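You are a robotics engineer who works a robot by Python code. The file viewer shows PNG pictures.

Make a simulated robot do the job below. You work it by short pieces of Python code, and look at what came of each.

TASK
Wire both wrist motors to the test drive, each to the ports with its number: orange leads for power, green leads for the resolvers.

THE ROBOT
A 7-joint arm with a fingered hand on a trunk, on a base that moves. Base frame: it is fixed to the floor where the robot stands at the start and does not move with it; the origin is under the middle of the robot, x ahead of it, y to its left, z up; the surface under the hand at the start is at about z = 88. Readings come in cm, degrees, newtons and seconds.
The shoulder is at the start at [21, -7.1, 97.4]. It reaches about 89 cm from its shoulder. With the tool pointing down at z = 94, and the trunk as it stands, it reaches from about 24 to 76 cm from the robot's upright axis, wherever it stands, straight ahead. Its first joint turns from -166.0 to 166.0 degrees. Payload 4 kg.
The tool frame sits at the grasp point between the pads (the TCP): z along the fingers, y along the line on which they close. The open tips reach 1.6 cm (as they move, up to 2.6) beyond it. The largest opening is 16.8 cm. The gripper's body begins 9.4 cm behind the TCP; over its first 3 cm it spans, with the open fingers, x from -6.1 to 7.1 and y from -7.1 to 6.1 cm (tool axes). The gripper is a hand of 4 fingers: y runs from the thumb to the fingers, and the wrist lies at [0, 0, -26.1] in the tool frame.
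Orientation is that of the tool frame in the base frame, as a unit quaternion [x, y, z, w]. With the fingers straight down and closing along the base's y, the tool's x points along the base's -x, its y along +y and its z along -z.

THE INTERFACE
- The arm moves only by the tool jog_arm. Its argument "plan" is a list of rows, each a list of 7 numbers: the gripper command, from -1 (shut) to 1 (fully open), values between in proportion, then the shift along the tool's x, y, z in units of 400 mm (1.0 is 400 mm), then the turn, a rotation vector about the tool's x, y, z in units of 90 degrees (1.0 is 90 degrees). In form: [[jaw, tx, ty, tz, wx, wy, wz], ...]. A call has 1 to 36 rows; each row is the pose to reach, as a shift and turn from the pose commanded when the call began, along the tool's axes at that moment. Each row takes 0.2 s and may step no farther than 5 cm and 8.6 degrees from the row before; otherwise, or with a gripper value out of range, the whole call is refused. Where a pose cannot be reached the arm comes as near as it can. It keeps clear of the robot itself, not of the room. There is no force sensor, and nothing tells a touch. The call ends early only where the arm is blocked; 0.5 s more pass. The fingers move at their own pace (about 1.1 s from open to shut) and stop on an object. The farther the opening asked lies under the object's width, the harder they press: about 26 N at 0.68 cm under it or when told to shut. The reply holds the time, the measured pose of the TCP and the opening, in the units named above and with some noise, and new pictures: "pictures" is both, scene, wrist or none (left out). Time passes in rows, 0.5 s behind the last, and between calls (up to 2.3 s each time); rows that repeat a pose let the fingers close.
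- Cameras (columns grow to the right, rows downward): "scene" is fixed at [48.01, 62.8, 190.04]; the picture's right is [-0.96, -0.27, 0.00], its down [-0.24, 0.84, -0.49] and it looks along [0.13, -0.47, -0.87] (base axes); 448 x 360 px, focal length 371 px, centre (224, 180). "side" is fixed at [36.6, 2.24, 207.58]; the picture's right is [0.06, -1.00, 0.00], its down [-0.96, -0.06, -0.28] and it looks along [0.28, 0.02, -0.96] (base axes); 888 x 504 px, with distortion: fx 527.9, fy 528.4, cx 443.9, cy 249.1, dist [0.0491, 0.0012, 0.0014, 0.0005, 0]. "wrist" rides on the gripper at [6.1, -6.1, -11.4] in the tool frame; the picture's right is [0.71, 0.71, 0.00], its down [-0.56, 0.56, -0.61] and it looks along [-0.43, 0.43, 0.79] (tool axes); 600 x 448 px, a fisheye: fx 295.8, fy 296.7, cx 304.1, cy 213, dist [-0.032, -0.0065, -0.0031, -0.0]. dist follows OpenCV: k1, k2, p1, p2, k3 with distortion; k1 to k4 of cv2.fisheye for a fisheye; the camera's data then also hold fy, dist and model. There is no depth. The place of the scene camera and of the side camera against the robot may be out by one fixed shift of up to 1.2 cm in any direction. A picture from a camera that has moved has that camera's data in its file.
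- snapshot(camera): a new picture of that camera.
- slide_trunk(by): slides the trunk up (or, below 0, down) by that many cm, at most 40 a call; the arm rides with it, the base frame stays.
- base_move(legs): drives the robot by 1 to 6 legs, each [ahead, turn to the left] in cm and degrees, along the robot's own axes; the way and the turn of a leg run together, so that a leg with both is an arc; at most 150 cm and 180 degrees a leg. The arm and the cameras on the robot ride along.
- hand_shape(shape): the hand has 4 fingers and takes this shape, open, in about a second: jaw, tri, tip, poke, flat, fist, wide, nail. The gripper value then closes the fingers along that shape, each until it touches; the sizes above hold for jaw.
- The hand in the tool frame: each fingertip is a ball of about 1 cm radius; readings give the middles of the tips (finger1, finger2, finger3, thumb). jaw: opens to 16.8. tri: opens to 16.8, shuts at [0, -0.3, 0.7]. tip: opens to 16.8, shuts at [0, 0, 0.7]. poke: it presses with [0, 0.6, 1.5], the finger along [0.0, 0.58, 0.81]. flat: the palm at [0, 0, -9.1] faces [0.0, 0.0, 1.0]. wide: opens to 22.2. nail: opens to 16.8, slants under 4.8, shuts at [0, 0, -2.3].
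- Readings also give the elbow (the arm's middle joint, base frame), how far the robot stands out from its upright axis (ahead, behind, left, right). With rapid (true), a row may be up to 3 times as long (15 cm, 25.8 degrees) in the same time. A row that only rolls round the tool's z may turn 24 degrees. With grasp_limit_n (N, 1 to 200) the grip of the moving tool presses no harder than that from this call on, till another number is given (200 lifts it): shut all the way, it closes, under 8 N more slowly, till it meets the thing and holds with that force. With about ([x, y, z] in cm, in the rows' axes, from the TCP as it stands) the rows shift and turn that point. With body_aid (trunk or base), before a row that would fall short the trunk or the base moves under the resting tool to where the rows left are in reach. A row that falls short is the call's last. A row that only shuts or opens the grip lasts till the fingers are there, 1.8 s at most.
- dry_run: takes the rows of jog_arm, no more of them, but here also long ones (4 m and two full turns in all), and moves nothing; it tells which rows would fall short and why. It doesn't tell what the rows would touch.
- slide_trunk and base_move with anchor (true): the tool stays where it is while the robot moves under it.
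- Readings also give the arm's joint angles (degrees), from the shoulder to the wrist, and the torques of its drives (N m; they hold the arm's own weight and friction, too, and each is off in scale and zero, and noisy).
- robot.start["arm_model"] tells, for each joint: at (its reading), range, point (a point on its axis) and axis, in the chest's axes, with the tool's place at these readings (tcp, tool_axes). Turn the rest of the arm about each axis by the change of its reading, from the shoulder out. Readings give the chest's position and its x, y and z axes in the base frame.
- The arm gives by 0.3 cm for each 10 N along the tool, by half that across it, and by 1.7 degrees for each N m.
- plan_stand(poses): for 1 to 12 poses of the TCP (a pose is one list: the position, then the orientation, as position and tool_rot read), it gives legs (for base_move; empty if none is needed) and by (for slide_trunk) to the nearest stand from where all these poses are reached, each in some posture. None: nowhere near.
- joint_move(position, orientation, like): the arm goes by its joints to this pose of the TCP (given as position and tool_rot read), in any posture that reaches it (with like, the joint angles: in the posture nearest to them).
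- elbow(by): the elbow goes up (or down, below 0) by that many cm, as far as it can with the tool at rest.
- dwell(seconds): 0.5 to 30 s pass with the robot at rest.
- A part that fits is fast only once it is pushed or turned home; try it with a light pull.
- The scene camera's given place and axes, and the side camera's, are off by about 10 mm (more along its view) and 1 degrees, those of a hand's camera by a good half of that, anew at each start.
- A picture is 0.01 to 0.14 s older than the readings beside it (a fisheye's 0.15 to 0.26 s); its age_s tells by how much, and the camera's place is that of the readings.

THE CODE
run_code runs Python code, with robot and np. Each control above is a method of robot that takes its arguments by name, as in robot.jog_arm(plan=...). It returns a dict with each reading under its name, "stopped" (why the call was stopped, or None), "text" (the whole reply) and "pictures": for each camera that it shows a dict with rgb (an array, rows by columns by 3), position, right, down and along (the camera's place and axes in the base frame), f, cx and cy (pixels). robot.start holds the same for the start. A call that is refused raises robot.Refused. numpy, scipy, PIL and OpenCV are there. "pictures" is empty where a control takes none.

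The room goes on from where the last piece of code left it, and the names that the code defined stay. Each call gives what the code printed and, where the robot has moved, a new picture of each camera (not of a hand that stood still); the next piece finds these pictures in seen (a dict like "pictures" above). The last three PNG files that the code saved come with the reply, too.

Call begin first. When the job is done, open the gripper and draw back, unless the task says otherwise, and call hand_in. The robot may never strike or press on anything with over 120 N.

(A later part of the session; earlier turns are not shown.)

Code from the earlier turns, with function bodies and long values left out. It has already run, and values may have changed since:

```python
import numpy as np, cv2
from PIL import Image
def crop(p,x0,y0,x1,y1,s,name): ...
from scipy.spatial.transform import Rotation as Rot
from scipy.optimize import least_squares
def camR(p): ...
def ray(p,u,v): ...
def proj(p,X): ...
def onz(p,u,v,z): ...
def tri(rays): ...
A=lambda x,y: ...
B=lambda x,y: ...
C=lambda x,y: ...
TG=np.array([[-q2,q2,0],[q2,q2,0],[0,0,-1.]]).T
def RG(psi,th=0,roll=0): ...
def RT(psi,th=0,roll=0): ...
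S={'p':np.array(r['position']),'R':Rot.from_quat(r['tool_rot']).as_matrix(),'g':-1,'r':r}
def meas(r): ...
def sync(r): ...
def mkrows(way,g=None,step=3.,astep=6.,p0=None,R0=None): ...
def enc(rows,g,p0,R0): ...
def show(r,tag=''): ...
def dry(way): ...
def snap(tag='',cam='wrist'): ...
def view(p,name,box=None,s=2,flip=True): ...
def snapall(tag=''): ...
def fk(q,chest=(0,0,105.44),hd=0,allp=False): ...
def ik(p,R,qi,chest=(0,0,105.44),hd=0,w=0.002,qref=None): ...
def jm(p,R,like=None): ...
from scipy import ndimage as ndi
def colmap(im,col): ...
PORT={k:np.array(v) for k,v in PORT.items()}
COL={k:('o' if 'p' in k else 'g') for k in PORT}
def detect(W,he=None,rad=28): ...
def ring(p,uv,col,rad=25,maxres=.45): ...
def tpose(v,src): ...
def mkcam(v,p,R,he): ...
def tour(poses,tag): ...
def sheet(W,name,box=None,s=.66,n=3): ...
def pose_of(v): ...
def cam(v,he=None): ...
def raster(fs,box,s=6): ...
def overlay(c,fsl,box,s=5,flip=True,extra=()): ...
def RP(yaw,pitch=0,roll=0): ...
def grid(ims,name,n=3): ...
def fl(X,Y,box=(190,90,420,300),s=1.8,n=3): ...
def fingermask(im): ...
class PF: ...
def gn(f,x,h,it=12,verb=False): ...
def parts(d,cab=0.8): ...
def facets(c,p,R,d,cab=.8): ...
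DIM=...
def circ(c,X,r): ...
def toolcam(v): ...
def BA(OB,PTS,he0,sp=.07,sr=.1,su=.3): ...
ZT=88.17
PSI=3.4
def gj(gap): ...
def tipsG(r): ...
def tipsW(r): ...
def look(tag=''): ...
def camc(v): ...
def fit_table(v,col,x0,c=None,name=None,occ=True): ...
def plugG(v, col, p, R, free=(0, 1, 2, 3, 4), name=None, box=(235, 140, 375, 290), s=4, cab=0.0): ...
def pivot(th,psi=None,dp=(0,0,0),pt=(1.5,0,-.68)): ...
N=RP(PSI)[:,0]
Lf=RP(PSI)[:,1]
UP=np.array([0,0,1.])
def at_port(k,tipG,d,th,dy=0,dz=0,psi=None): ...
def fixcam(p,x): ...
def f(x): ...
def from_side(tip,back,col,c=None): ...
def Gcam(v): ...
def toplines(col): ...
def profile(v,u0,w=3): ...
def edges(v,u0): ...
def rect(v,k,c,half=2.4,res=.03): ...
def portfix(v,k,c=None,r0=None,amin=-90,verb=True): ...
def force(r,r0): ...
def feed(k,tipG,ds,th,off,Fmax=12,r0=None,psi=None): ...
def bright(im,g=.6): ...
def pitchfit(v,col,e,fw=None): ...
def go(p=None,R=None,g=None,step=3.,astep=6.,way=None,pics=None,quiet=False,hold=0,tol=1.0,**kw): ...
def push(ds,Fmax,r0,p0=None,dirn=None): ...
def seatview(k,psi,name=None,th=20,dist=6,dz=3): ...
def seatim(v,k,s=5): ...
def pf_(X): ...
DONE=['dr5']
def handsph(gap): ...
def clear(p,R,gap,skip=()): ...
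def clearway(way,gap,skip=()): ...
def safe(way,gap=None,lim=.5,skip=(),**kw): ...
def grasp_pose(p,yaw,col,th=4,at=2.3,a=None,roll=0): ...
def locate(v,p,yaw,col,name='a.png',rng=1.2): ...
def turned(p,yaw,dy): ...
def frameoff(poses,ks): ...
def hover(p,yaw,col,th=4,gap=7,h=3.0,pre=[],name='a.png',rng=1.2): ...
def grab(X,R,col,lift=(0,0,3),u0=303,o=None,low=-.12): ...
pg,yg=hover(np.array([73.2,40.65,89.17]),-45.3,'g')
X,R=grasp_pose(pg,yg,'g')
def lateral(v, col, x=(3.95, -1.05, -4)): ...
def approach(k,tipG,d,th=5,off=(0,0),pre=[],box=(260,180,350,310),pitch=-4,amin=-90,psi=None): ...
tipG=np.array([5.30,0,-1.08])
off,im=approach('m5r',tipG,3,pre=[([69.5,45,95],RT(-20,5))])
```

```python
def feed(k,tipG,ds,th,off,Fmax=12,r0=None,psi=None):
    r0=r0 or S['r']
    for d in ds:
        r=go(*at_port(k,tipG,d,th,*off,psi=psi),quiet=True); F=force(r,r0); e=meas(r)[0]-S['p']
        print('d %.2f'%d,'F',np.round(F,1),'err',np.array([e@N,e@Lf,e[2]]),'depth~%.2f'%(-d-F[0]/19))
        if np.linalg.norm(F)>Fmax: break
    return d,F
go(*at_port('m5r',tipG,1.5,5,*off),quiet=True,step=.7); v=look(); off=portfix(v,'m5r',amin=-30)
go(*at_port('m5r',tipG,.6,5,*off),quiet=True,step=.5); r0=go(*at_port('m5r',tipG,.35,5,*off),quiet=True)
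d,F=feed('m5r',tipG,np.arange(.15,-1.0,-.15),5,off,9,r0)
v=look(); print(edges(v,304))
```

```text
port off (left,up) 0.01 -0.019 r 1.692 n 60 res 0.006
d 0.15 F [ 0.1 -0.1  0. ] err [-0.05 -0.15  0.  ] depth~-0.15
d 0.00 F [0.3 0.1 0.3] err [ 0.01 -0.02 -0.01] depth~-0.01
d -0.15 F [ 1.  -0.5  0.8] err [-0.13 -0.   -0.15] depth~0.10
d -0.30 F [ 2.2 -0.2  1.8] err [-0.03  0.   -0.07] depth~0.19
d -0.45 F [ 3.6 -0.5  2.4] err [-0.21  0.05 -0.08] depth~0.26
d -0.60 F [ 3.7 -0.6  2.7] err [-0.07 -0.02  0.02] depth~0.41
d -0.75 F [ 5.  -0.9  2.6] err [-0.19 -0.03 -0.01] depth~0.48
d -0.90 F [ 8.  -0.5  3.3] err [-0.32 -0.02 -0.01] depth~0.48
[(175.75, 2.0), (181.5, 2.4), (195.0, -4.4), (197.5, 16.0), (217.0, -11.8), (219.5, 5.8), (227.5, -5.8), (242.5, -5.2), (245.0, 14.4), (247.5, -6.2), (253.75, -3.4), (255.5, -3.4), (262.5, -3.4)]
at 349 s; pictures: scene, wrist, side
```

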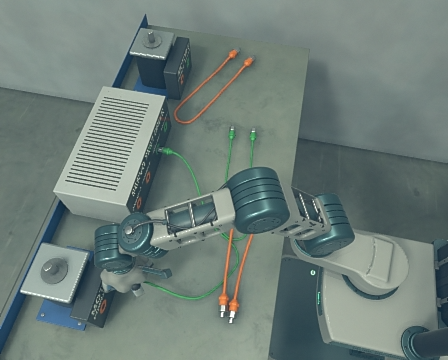

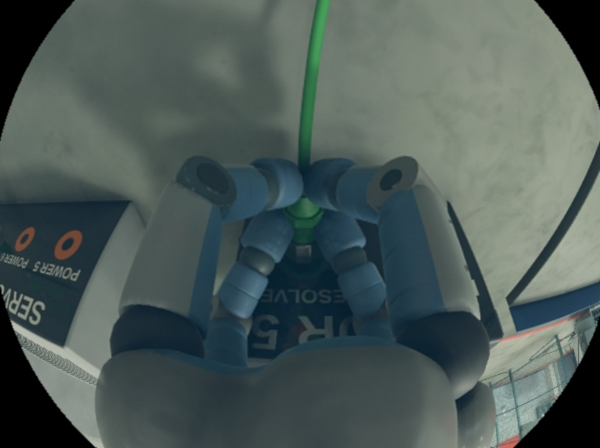

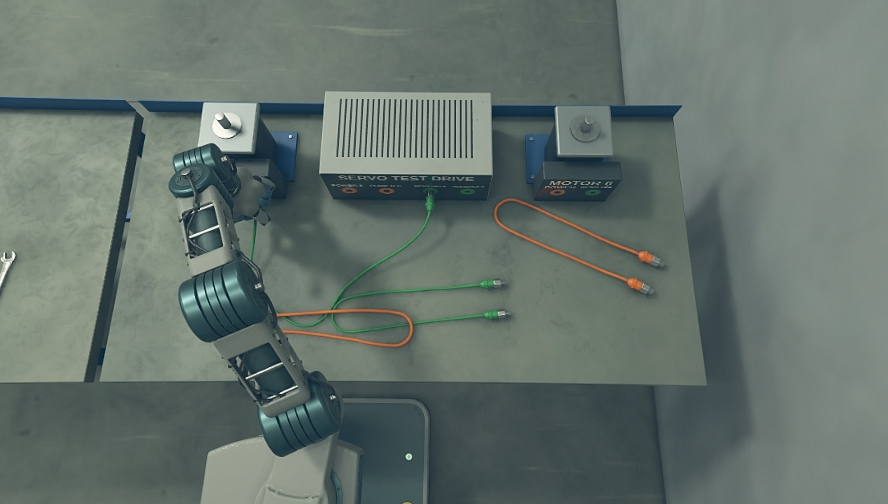

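```python
def tilt(k,r0,col,d=-.58,dz=0,ths=(9,13,17),th0=5):
    a=1.5 if col=='g' else 1.7; gl=2*(a*1.414-.97)-.15
    go(*at_port(k,tipG,d,th0,off[0],off[1]+dz),quiet=True)
    r=go(g=gj(gl),hold=4,quiet=True); print('loose',tipsG(r).ravel(),force(r,r0))
    for th in ths:
        r=go(*pivot(th,pt=(a,0,-.8)),astep=2,quiet=True); print(th,force(r,r0))
    v=look(); print(edges(v,304))
    r=go(g=gj(gl-.75),hold=4,quiet=True); print('tight',tipsG(r).ravel(),force(r,r0))
    return v
def seat(r0,Fmax=29):
    pA=S['p'].copy(); log=push(np.r_[.3,.6,np.arange(.8,2.7,.15)],Fmax,r0,pA); return pA,log
v1=tilt('m5r',r0,'g',dz=-.06)
pA,log=seat(r0)
v2=look(); print(edges(v2,304))
grid([bright(view(v,None,(245,170,365,310),4)) for v in (v1,v2)],'a.png',2)
```

```text
loose [-1.5   1.44 -0.74  1.58  1.58 -0.71  1.57 -1.47 -0.72 -1.43 -1.39 -0.73] [-0.92  0.02 -0.19]
9 [-2.29 -0.88 -0.33]
13 [-0.58 -0.26 -1.11]
17 [-0.84 -0.14 -1.64]
[(182.5, -2.3), (185.5, -2.5), (188.25, -2.6), (194.0, -8.1), (197.25, 12.3), (215.25, -8.6), (218.0, 8.5), (231.0, 2.9), (234.75, 2.0), (238.0, -17.5), (240.25, 17.8), (242.75, -8.9), (249.75, -4.1), (255.75, -4.7), (272.25, -3.1), (283.75, 9.3)]
tight [-1.01  0.9  -0.43  1.41  1.4  -0.79  1.48 -1.47 -0.71 -1.08 -1.07 -0.59] [ 0.7   0.04 -2.83]
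d 0.30 F [ 7.   1.5 -3.3] adv 0.16 tips [ 1.41  1.4  -0.79  1.48 -1.47 -0.71]
d 0.60 F [13.   2.  -3.8] adv 0.23 tips [ 1.41  1.4  -0.79  1.43 -1.46 -0.67]
d 0.80 F [16.1  2.5 -4.1] adv 0.30 tips [ 1.41  1.4  -0.79  1.43 -1.46 -0.67]
d 0.95 F [17.9  2.  -3.8] adv 0.31 tips [ 1.41  1.4  -0.79  1.43 -1.46 -0.67]
d 1.10 F [19.2  1.9 -3.3] adv 0.41 tips [ 1.41  1.4  -0.79  1.43 -1.46 -0.67]
d 1.25 F [22.4  2.3 -4.5] adv 0.43 tips [ 1.41  1.4  -0.79  1.43 -1.46 -0.67]
d 1.40 F [25.2  2.9 -5.3] adv 0.38 tips [ 1.41  1.4  -0.79  1.43 -1.46 -0.67]
d 1.55 F [27.5  3.4 -5.3] adv 0.39 tips [ 1.44  1.35 -0.58  1.43 -1.46 -0.67]
d 1.70 F [23.5  2.6 -5.9] adv 0.82 tips [ 1.44  1.35 -0.58  1.43 -1.46 -0.67]
d 1.85 F [25.9  3.3 -6.7] adv 0.82 tips [ 1.44  1.35 -0.58  1.43 -1.46 -0.67]
d 2.00 F [28.2  3.1 -6.8] adv 0.83 tips [ 1.44  1.35 -0.58  1.43 -1.46 -0.67]
[(194.75, -3.5), (198.0, 6.9), (216.25, -11.6), (219.0, 8.7), (225.25, 2.1), (237.75, -12.6), (239.75, 15.3), (242.5, -15.7), (254.75, -2.2), (278.5, 6.3)]
at 363 s; pictures: scene, wrist, side, a.png
```

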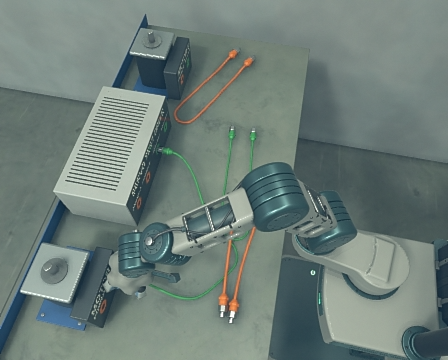

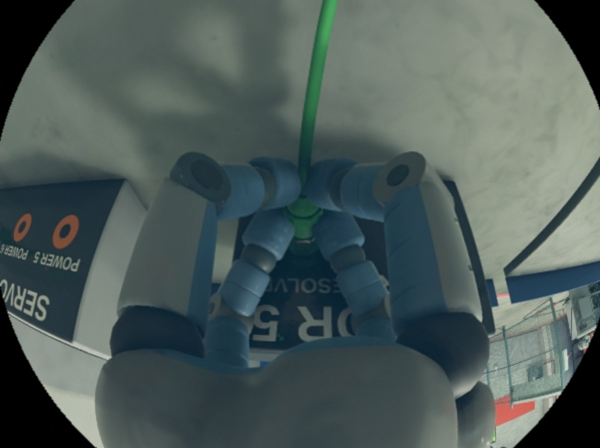

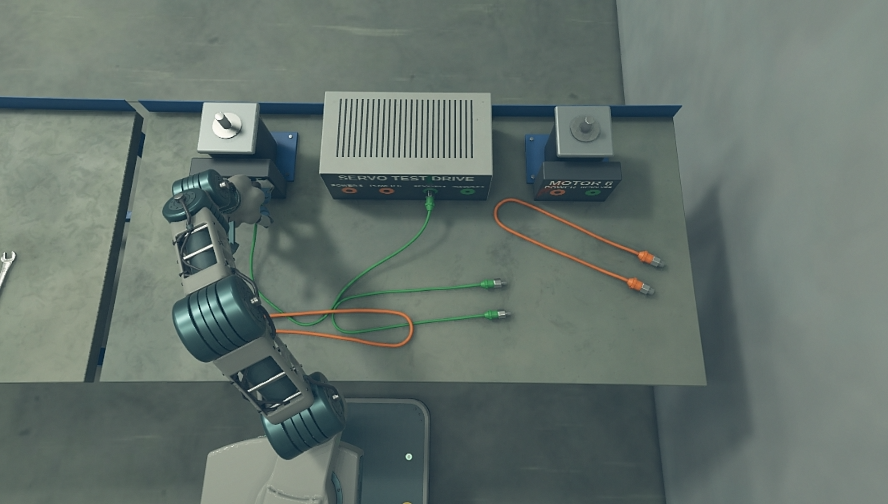

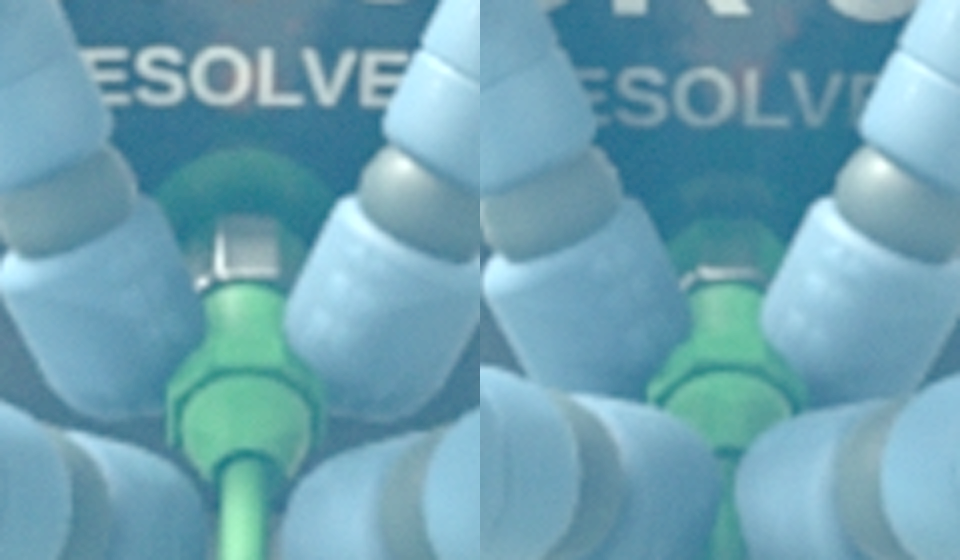

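```python
def finish(k,r0,pA,adv):
    col=COL[k]; log=push(adv+np.array([.6,.2,-.1,-.3,-.45]),35,r0,pA); go(pA+N*(adv-.05),quiet=True)
    go(g=gj(4.2 if col=='g' else 4.8),hold=4,quiet=True)
    go(S['p']-N*1+UP*3,quiet=True,step=1); go(S['p']-N*3+UP*2,quiet=True); DONE.append(k)
    G=RG(PSI+(-35 if k in('m5p','m5r','dp5') else 35),15); X=PORT[k]-N*2-RP(PSI+(-35 if k in('m5p','m5r','dp5') else 35))[:,0]*9+UP*5
    safe([(X,G@TG.T)],9,lim=.3,quiet=True); v=look('seat'); Image.fromarray(seatim(v,k)).save('a.png')
finish('m5r',r0,pA,.82)
safe([([58,58,102],RT(45,5)),([51,42,98],RT(88,4))],9)
v=look(); s_=snap('s','scene'); crop(s_,150,230,290,350,6,'b.png')
```

```text
d 1.42 F [17.3  2.  -6.1] adv 0.81 tips [ 1.44  1.35 -0.58  1.43 -1.46 -0.67]
d 1.02 F [ 9.2  0.6 -3.3] adv 0.79 tips [ 1.39  1.45 -0.74  1.43 -1.46 -0.67]
d 0.72 F [ 2.3  2.7 -5.1] adv 0.65 tips [ 1.39  1.45 -0.74  1.51 -1.46 -0.66]
d 0.52 F [-2.4  2.2 -4.4] adv 0.64 tips [ 1.39  1.45 -0.74  1.42 -1.42 -0.69]
d 0.37 F [-4.9  1.8 -4.6] adv 0.63 tips [ 1.39  1.45 -0.74  1.47 -1.53 -0.68]
 t 378.0 p [51.05 42.08 98.11] psi,roll,th [87.97  0.23  4.27] err [0.05 0.08 0.11] gap 8.98 q [24.6, -64.4, -6.9, 129.2, -5.4, 54.7, -85.8] chest 109.88
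at 379 s; pictures: scene, wrist, side, a.png, b.png
```

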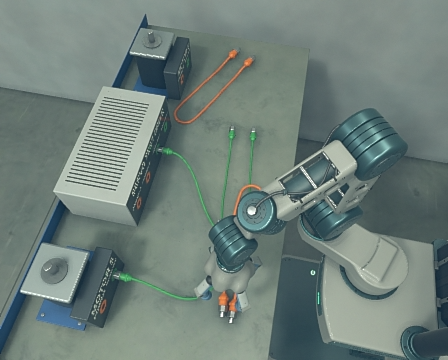

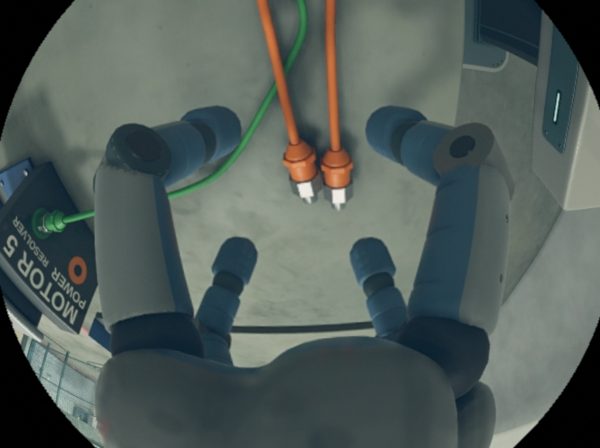

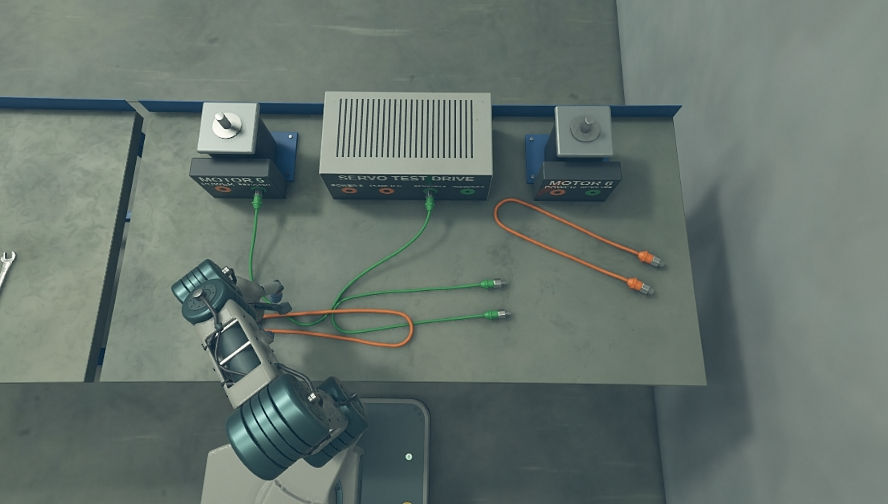

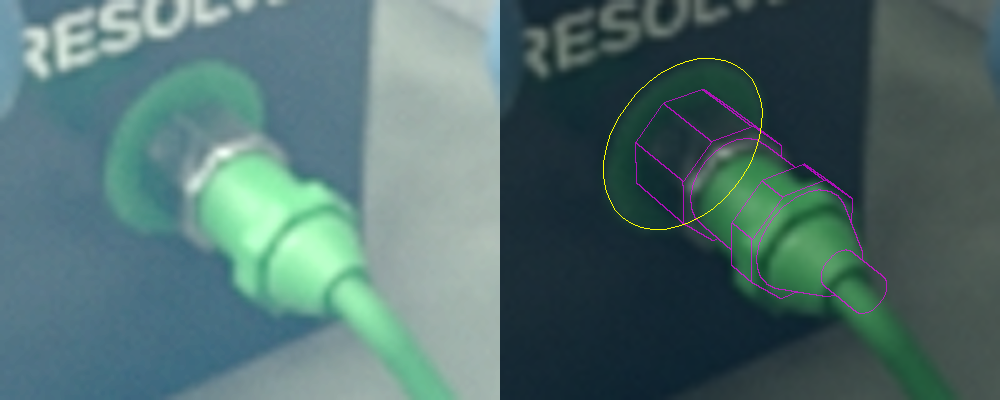

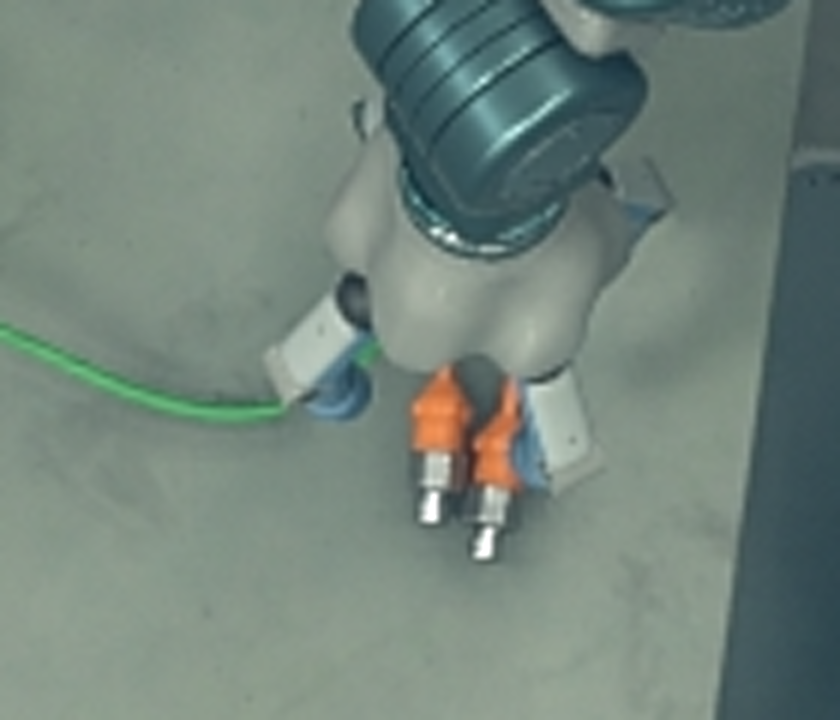

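```python
def top(v,c,cx,cy,half=12,res=.04,z=88.8,name=None):
    g=np.arange(-half,half,res); Y,X_=np.meshgrid(cy-g,cx-g)
    U=proj(c,np.c_[X_.ravel(),Y.ravel(),np.full(X_.size,z)]).reshape(*X_.shape,2).astype(np.float32)
    im=cv2.remap(v['rgb'],U[...,0],U[...,1],cv2.INTER_CUBIC); st=2 if half<15 else 5
    for x in range(int(np.ceil((cx-half)/st))*st,int(cx+half)+1,st):
        i=int((cx+half-x)/res); cv2.line(im,(0,i),(8,i),(255,255,0),1); cv2.putText(im,str(x),(10,i+4),0,.4,(255,255,0))
        for y in range(int(np.ceil((cy-half)/st))*st,int(cy+half)+1,st): cv2.circle(im,(int((cy+half-y)/res),i),1,(255,255,0),-1)
    for y in range(int(np.ceil((cy-half)/st))*st,int(cy+half)+1,st):
        j=int((cy+half-y)/res); cv2.putText(im,str(y),(j-8,12),0,.4,(255,255,0))
    if name: Image.fromarray(im).save(name)
    return im
c=camc(v); top(v,c,52,42,10,.03,88.9,'b.png')
def guess(c,tip,back,col):
    z=ZT+(1.22 if col=='o' else 1.0); a=onz(c,*tip,z); b=onz(c,*back,z); d=(a-b)/np.linalg.norm(a-b)
    return b+d*4.45,np.degrees(np.arctan2(d[1],d[0]))
p1,y1=locate(v,*guess(c,(308,201),(295,140),'o'),'o','a.png',.6)
p2,y2=locate(v,*guess(c,(339,208),(336,148),'o'),'o','c.png',.6)
```

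```text
plug [50.95 47.35 89.39] yaw,pitch,roll [99.83  0.    0.5 ] rms 0.442
plug [48.33 48.06 89.39] yaw,pitch,roll [93.94  0.    0.98] rms 0.374
at 379 s; pictures: b.png, a.png, c.png
```

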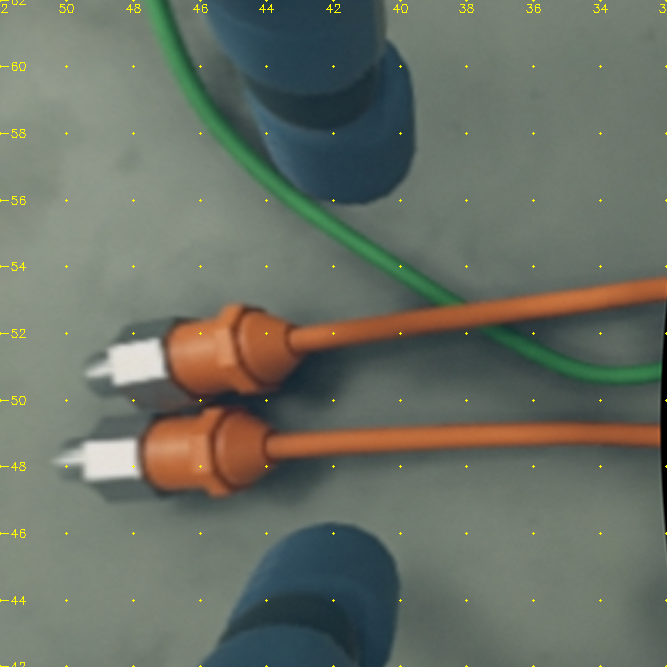

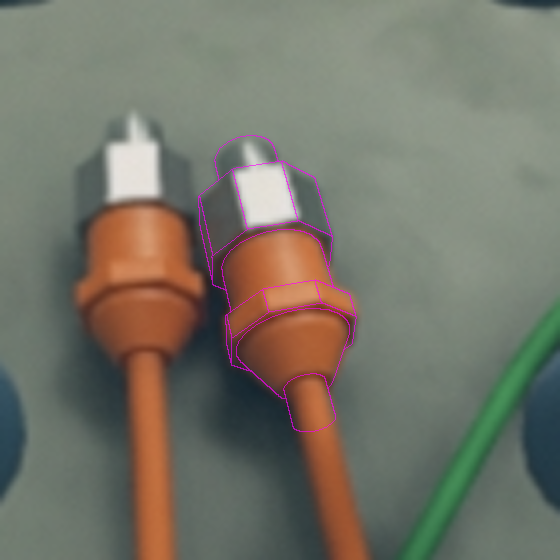

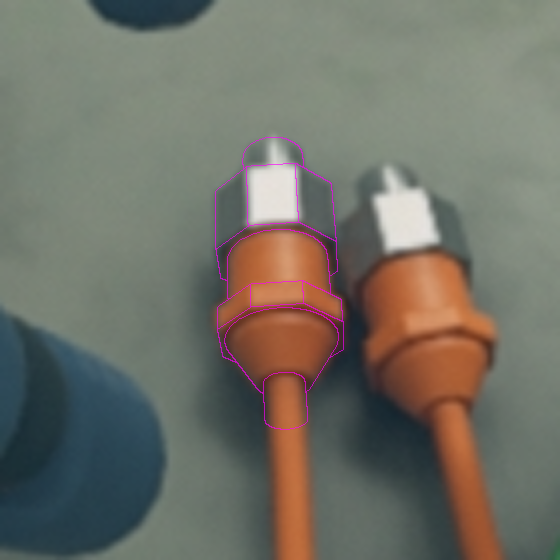

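```python
X=np.array([48.75,40.4,89.95]); R=RT(94,0)
safe([(X+[0,0,4],R)],2.2,quiet=True,hold=3); r0=go(X+[0,0,1.8],quiet=True,step=1)
r=go(X,step=.4,quiet=True); print(force(r,r0))
go(g=gj(1.3),hold=3,quiet=True)
r=go(X+[-3.6,0,0],RT(98,0),step=.5,quiet=True); print(force(r,r0))
go(g=gj(2.4),hold=3,quiet=True); go(S['p']+[0,0,3.5],step=.7,quiet=True)
go(g=gj(7),hold=2,quiet=True)
p1,y1=hover(p1,y1,'o',h=4.5)
```

```text
[0.07 0.68 0.77]
[ 0.24 -0.06  0.75]
plug [50.85 47.51 89.39] yaw,pitch,roll [99.28  0.    1.57] rms 0.379
at 393 s; pictures: scene, wrist, side, a.png
```

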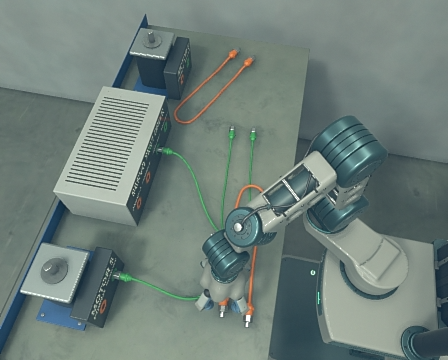

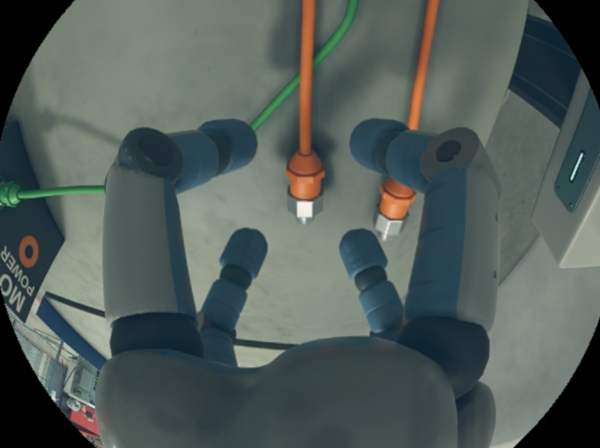

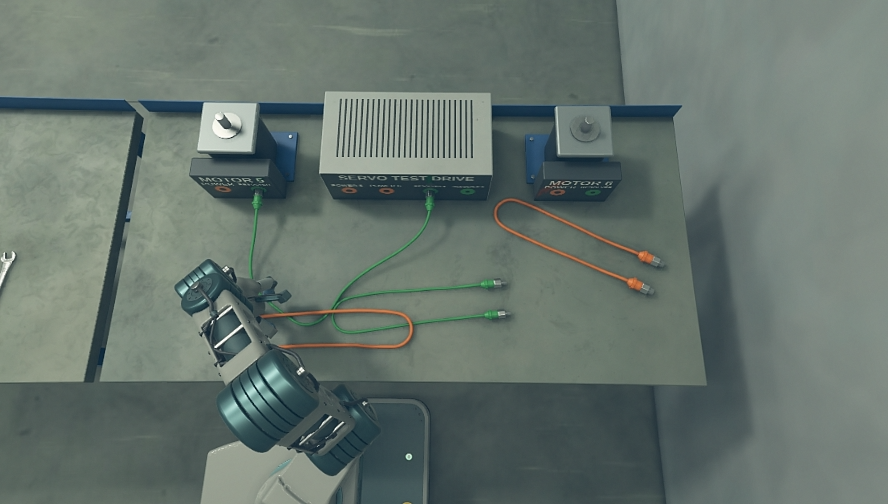

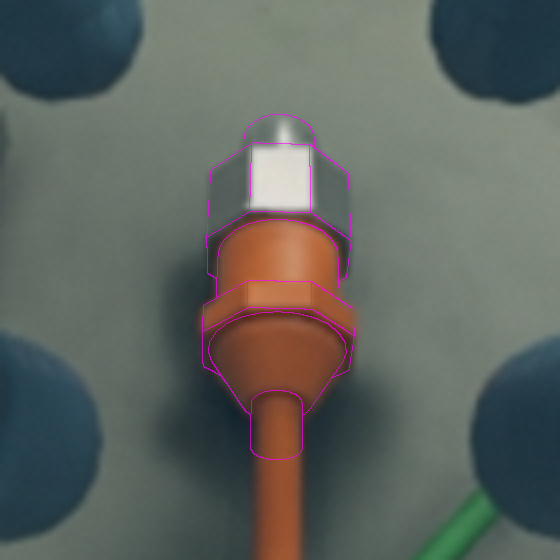

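```python
def grab(X,R,col,lift=(0,0,3),u0=303,g0=None,g1=None,low=-.12):
    g0=g0 or (4.4 if col=='g' else 4.8); g1=g1 or (3.5 if col=='g' else 3.9)
    go(g=gj(g0),hold=3,quiet=True)
    go(X+[0,0,2.6],R,quiet=True,step=1.5)
    r0=go(X+[0,0,.4],R,step=.6,quiet=True); vs=[]
    r=go(X+[0,0,.1],R,g=gj(g1),hold=3,quiet=True)
    for dz in np.arange(0.04,low-.01,-.05):
        r=go(X+[0,0,dz],R,quiet=True); F=force(r,r0)
        if F[2]<-1.6: break
    print('dz',round(dz,2),F,meas(r)[0]-S['p'])
    vs.append(look('g0')); print(tipsG(S['r']).ravel(),edges(vs[-1],u0))
    r=go(g=-1,hold=5,quiet=True); print(tipsG(r).ravel(),force(r,r0))
    go(X+[0,0,.8],R,step=.4,quiet=True); r=go(X+np.array(lift),R,step=.8,quiet=True); vs.append(look('g1')); print(tipsG(S['r']).ravel(),edges(vs[-1],u0))
    grid([view(v,None,(255,150,355,285),4) for v in vs],'b.png',2)
    return vs
def plug_in_G(v,p,yaw):
    P_,R_=v['cmd']; P_=P_.copy(); P_[2]=pose_of(v)[0][2]; G=R_@TG
    return G.T@(p-P_),G.T@RP(yaw)
X,R=grasp_pose(p1,y1,'o',6)
vs3=grab(X,R,'o',g0=4.2,g1=3.75,low=-.02)
pG,RGp=plug_in_G(vs3[0],p1,y1); print(pG,proj(Gcam(vs3[0]),toplines('o')@RGp.T+pG)[::-1,1])
```

```text
dz -0.01 [-0.2  -0.12 -0.38] [0.03 0.04 0.05]
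[-1.99  2.07 -0.66  2.    2.04 -0.66  2.   -2.   -0.75 -1.95 -1.95 -0.72] [(191.5, -2.4), (197.25, -9.6), (200.0, 15.5), (218.0, 5.4), (221.5, -23.6), (224.5, 30.0), (240.5, -2.0), (246.0, -31.8), (248.75, 66.0), (251.0, -12.4), (264.0, -22.6), (268.25, 2.9)]
[-1.    1.05 -0.66  1.66  1.68 -0.57  1.63 -1.63 -0.53 -0.93 -0.99 -0.72] [ 0.01 -0.06  0.84]
[-1.12  0.97 -0.69  1.66  1.68 -0.57  1.63 -1.63 -0.53 -0.93 -0.99 -0.72] [(199.25, -7.7), (202.25, 11.9), (209.25, 3.5), (220.5, 10.5), (223.25, -30.3), (226.75, 32.6), (232.25, -1.8), (242.5, -2.3), (247.75, -42.5), (250.25, 70.6), (253.5, -10.3), (265.75, -12.6), (270.5, -4.1)]
[ 3.99  0.   -1.09] [199.63 223.26 230.3  247.49 263.8  268.29]
at 404 s; pictures: scene, wrist, side, b.png
```

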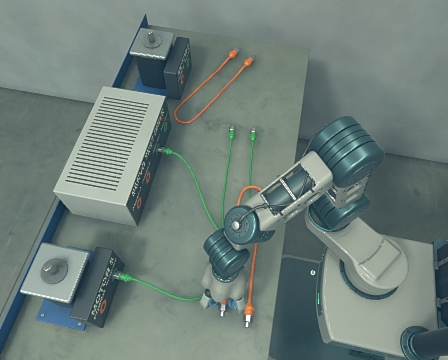

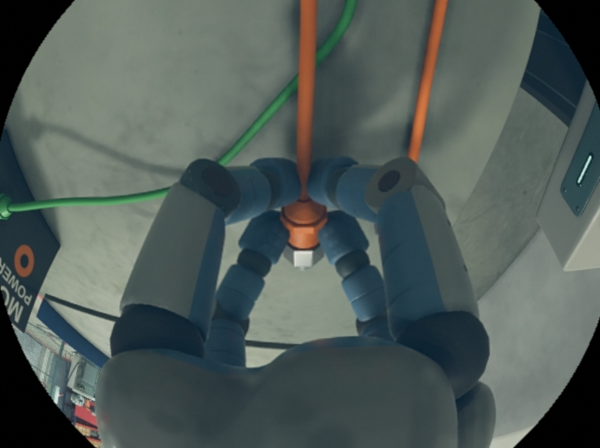

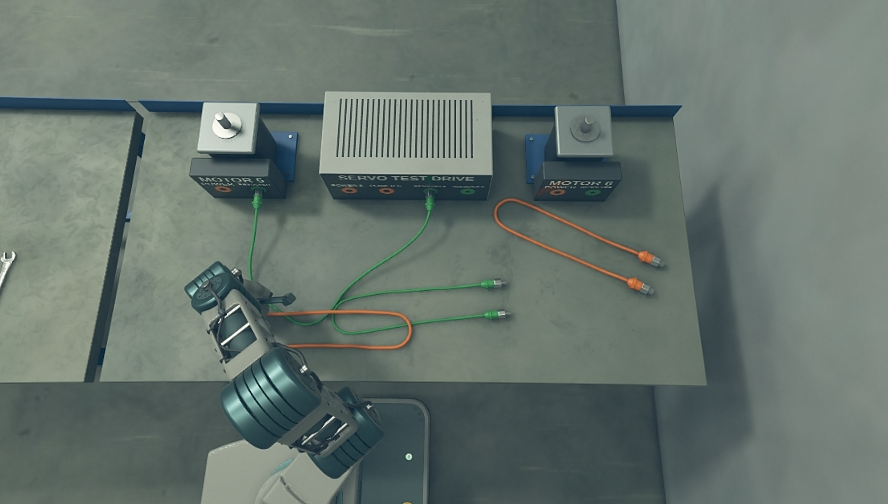

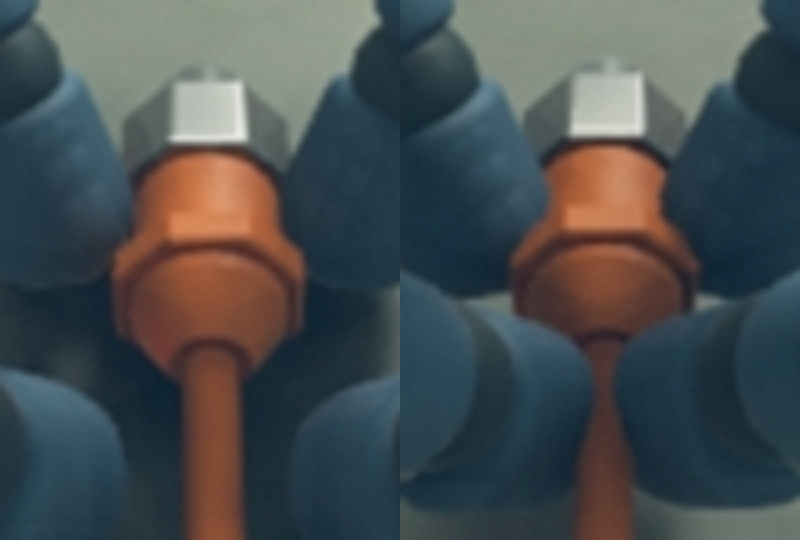

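```python
tipG=np.array([5.33,0,-1.16])
pre=[([53,43,98],RT(92,6)),([60,39,99],RT(65,6)),([66,32,98],RT(35,6)),([70,26.5,96],RT(10,6))]
off,im=approach('dp5',tipG,3,th=7,pre=pre,pitch=-6); Image.fromarray(im).save('a.png')
```

```text
port off (left,up) -0.124 -0.128 r 1.719 n 79 res 0.006
[(186.0, 2.7), (189.75, 2.9), (192.75, 3.9), (200.0, -24.0), (202.75, 20.0), (215.25, -1.8), (220.75, 2.7), (223.5, -14.6), (226.5, 9.8), (234.0, -4.5), (248.0, -16.2), (251.25, 22.2), (253.75, -7.1), (267.25, -2.4), (270.5, 1.8), (275.25, -16.1), (279.25, 1.9)]
[(np.float64(0.37), np.float64(1.7)), (np.float64(0.07), np.float64(3.5))] [-1.12  0.97 -0.69  1.66  1.68 -0.57  1.63 -1.63 -0.53 -0.93 -0.99 -0.72]
at 410 s; pictures: scene, wrist, side, a.png
```

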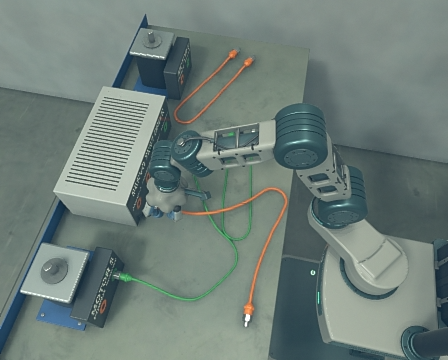

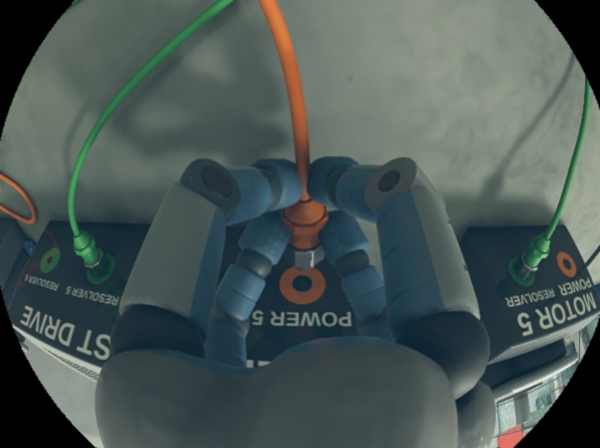

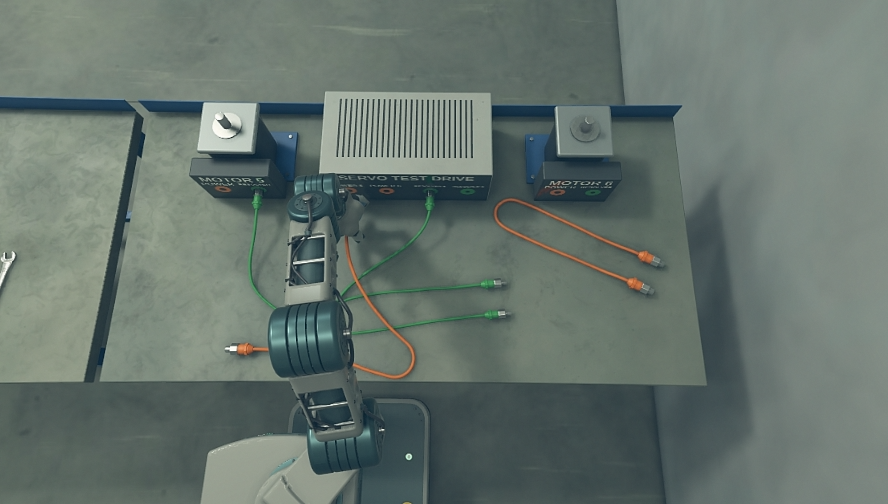

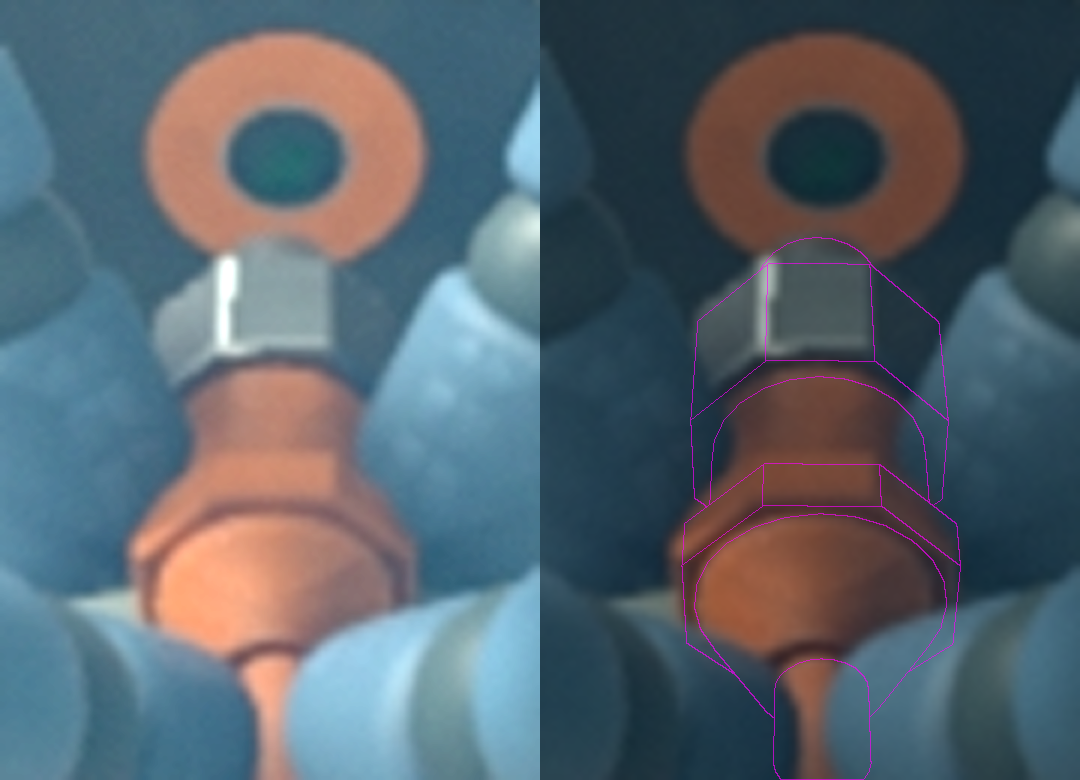

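```python
tipG=np.array([5.35,0,-1.13])
def enter(k,th,psi=None):
    global off
    go(*at_port(k,tipG,1.5,th,*off,psi=psi),quiet=True,step=.7); v=look(); o2=portfix(v,k,amin=-30,r0=1.705)
    if np.linalg.norm(o2-off)<.2: off=(o2*2+off)/3
    go(*at_port(k,tipG,.6,th,*off,psi=psi),quiet=True,step=.5); r0=go(*at_port(k,tipG,.35,th,*off,psi=psi),quiet=True)
    d,F=feed(k,tipG,np.arange(.15,-1.1,-.15),th,off,8,r0,psi)
    v=look(); print(edges(v,304)); Image.fromarray(bright(view(v,None,(245,170,365,310),4))).save('a.png')
    return r0
r0=enter('dp5',7)
```

```text
port off (left,up) -0.135 -0.066 r 1.705 n 60 res 0.012
d 0.15 F [ 0.4  0.  -0.7] err [0.02 0.05 0.02] depth~-0.17
d 0.00 F [ 1.  -0.1 -0.9] err [-0.09  0.15  0.11] depth~-0.05
d -0.15 F [ 1.9 -1.2 -0.5] err [-0.1   0.02 -0.01] depth~0.05
d -0.30 F [ 3.4 -0.6 -0.4] err [-0.19  0.08 -0.04] depth~0.12
d -0.45 F [ 4.9 -1.4 -0.8] err [-0.27  0.03 -0.07] depth~0.19
d -0.60 F [ 3.9 -1.2  0.2] err [-0.08  0.14  0.07] depth~0.39
d -0.75 F [ 6.  -1.1 -0.2] err [-0.24  0.06  0.07] depth~0.44
d -0.90 F [ 8.6 -0.7 -0.8] err [-0.35  0.02  0.01] depth~0.45
[(186.5, 2.7), (190.25, 2.6), (192.75, 2.2), (199.5, -16.3), (202.0, 13.8), (209.0, 1.9), (215.0, -2.0), (220.25, 1.9), (223.25, -12.3), (225.75, 6.4), (233.25, -4.1), (248.0, -8.8), (250.5, 6.7), (252.5, -2.7), (267.0, -5.2), (279.75, -2.7)]
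at 419 s; pictures: scene, wrist, side, a.png
```

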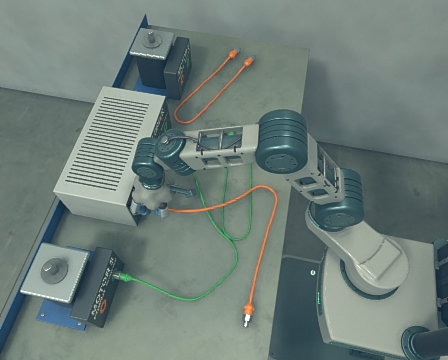

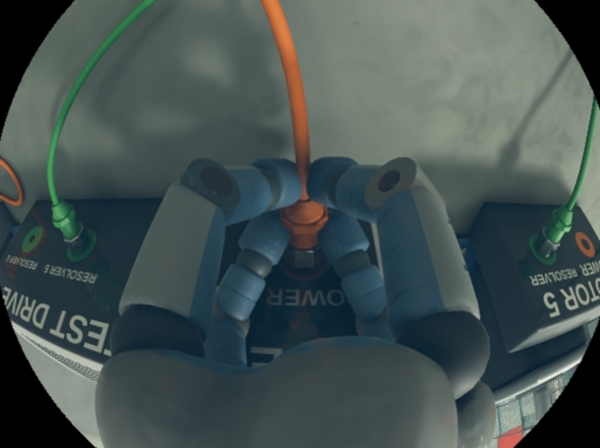

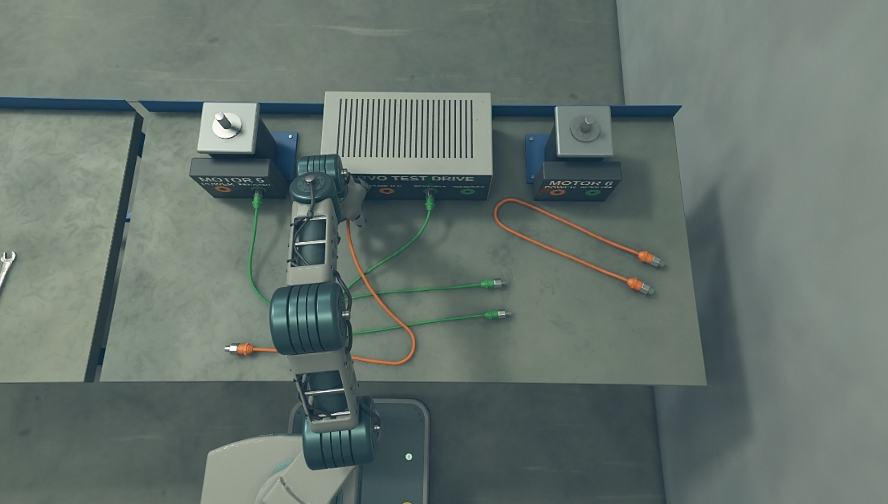

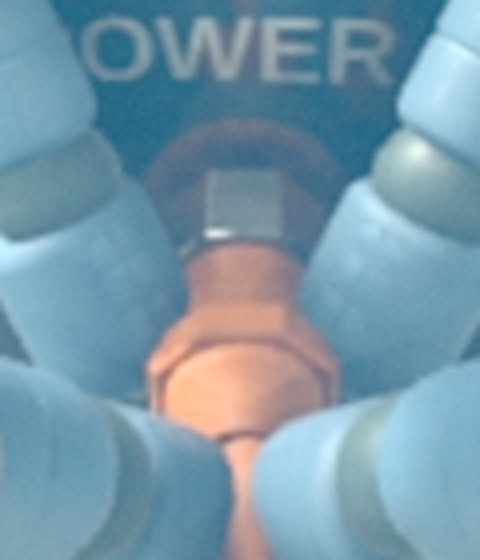

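```python
v1=tilt('dp5',r0,'o',d=-.55,th0=7,ths=(11,14,17))
pA,log=seat(r0,33)
v2=look(); print(edges(v2,304))
grid([bright(view(v,None,(245,170,365,310),4)) for v in (v1,v2)],'a.png',2)
```

```text
loose [-1.77  1.64 -0.64  1.77  1.7  -0.8   1.74 -1.73 -0.73 -1.58 -1.61 -0.79] [ 0.43 -0.06 -2.33]
11 [ 0.33 -0.25 -1.93]
14 [-0.99 -0.26 -2.91]
17 [-0.16 -0.26 -2.85]
[(193.0, -4.9), (199.0, -10.8), (202.25, 13.1), (222.5, -10.9), (225.0, 10.8), (231.75, 3.7), (241.25, 2.3), (244.0, -24.7), (246.75, 3.6), (261.0, -2.5), (267.75, 2.5), (274.0, -6.1), (283.75, 5.7)]
tight [-0.92  0.95 -0.11  1.65  1.61 -0.64  1.63 -1.72 -0.72 -0.96 -0.99 -0.31] [ 1.44 -0.15 -4.17]
d 0.30 F [ 6.7 -0.7 -5.7] adv 0.13 tips [ 1.65  1.61 -0.64  1.63 -1.61 -0.59]
d 0.60 F [13.6 -0.6 -5.3] adv -0.01 tips [ 1.65  1.61 -0.64  1.63 -1.61 -0.59]
d 0.80 F [17.4 -0.4 -5.4] adv 0.28 tips [ 1.65  1.61 -0.64  1.63 -1.61 -0.59]
d 0.95 F [18.2 -0.3 -5.6] adv 0.29 tips [ 1.65  1.61 -0.64  1.63 -1.61 -0.59]
d 1.10 F [20.2 -0.9 -5.7] adv 0.32 tips [ 1.65  1.61 -0.64  1.63 -1.61 -0.59]
d 1.25 F [15.8 -0.7 -5. ] adv 0.60 tips [ 1.65  1.61 -0.64  1.63 -1.61 -0.59]
d 1.40 F [19.1  0.2 -5.8] adv 0.65 tips [ 1.53  1.61 -0.58  1.63 -1.61 -0.59]
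d 1.55 F [22.8 -0.2 -6.2] adv 0.67 tips [ 1.53  1.61 -0.58  1.63 -1.61 -0.59]
d 1.70 F [26.3 -0.1 -7.7] adv 0.68 tips [ 1.53  1.61 -0.58  1.63 -1.61 -0.59]
d 1.85 F [28.5 -1.1 -7.2] adv 0.69 tips [ 1.53  1.61 -0.58  1.63 -1.61 -0.59]
d 2.00 F [33.7 -0.8 -8.7] adv 0.70 tips [ 1.53  1.61 -0.58  1.63 -1.61 -0.59]
[(186.0, -2.0), (201.25, -2.0), (204.0, 8.7), (209.5, 2.3), (213.5, 2.2), (221.0, 2.0), (223.75, -10.3), (227.0, 9.0), (232.75, -2.2), (244.25, -10.2), (246.5, 6.6), (248.75, -6.1), (260.75, -2.9), (269.25, -2.3), (279.5, 2.6), (284.0, 2.4)]
at 432 s; pictures: scene, wrist, side, a.png
```

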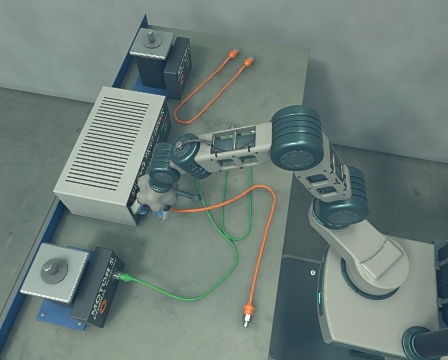

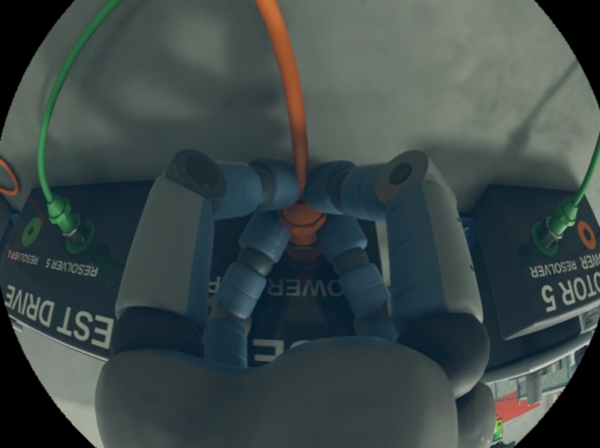

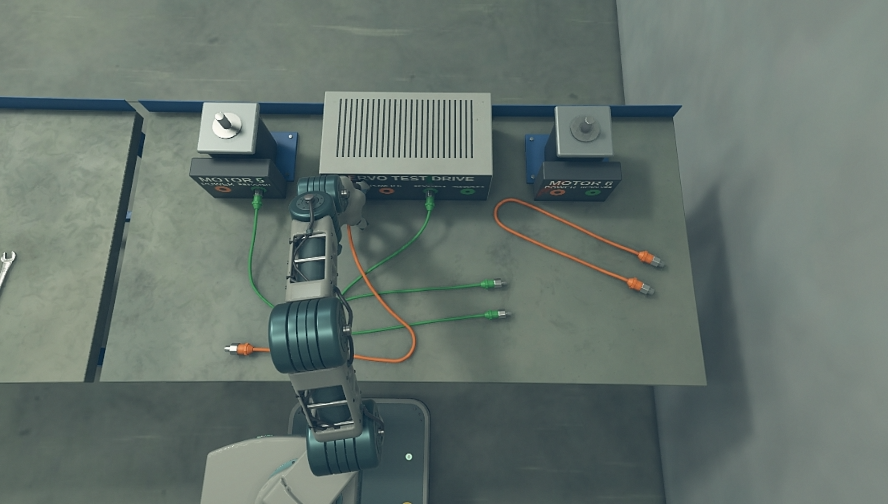

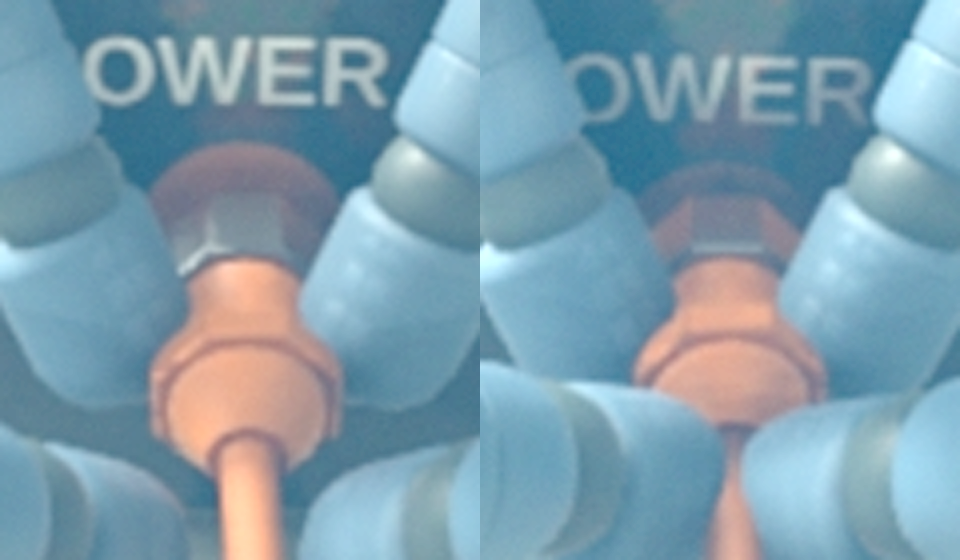

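```python
def finish(k,r0,pA,adv,side=None):
    col=COL[k]; push(adv+np.array([.6,.1,-.2,-.4,.1,.5,.8,.3,.05]),35,r0,pA)
    go(g=gj(4.2 if col=='g' else 4.8),hold=4,quiet=True)
    go(S['p']-N*1+UP*3.2,quiet=True,step=1); go(S['p']-N*3+UP*2,quiet=True); DONE.append(k)
    a=PSI+(side or -35); G=RG(a,15); X=PORT[k]-N*2-RP(a)[:,0]*9+UP*5
    safe([(X,G@TG.T)],9,lim=.3,quiet=True); v=look('seat'); Image.fromarray(seatim(v,k)).save('a.png'); return v
v=finish('dp5',r0,pA,.68)
p2,y2=from_side((224.5,348.5),(253,349.5),'o'); print(p2,y2)
```

```text
d 1.28 F [17.3 -0.2 -7.2] adv 0.73 tips [ 1.53  1.61 -0.58  1.63 -1.61 -0.59]
d 0.78 F [ 4.8 -0.2 -4.6] adv 0.79 tips [ 1.53  1.61 -0.58  1.63 -1.61 -0.59]
d 0.48 F [-1.5  0.6 -4.7] adv 0.77 tips [ 1.53  1.61 -0.58  1.63 -1.61 -0.59]
d 0.28 F [-6.  -0.  -4.4] adv 0.75 tips [ 1.53  1.61 -0.58  1.63 -1.61 -0.59]
d 0.78 F [ 6.   0.4 -5. ] adv 0.77 tips [ 1.53  1.61 -0.58  1.63 -1.61 -0.59]
d 1.18 F [13.3  0.4 -6.5] adv 0.79 tips [ 1.53  1.61 -0.58  1.63 -1.61 -0.59]
d 1.48 F [20.  -0.1 -6. ] adv 0.81 tips [ 1.53  1.61 -0.58  1.63 -1.61 -0.59]
d 0.98 F [10.  -0.3 -5.7] adv 0.79 tips [ 1.53  1.61 -0.58  1.63 -1.61 -0.59]
d 0.73 F [ 4.1  0.3 -4.8] adv 0.78 tips [ 1.53  1.61 -0.58  1.63 -1.61 -0.59]
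[44.42 48.04 89.39] 91.39682860688876
at 443 s; pictures: scene, wrist, side, a.png
```

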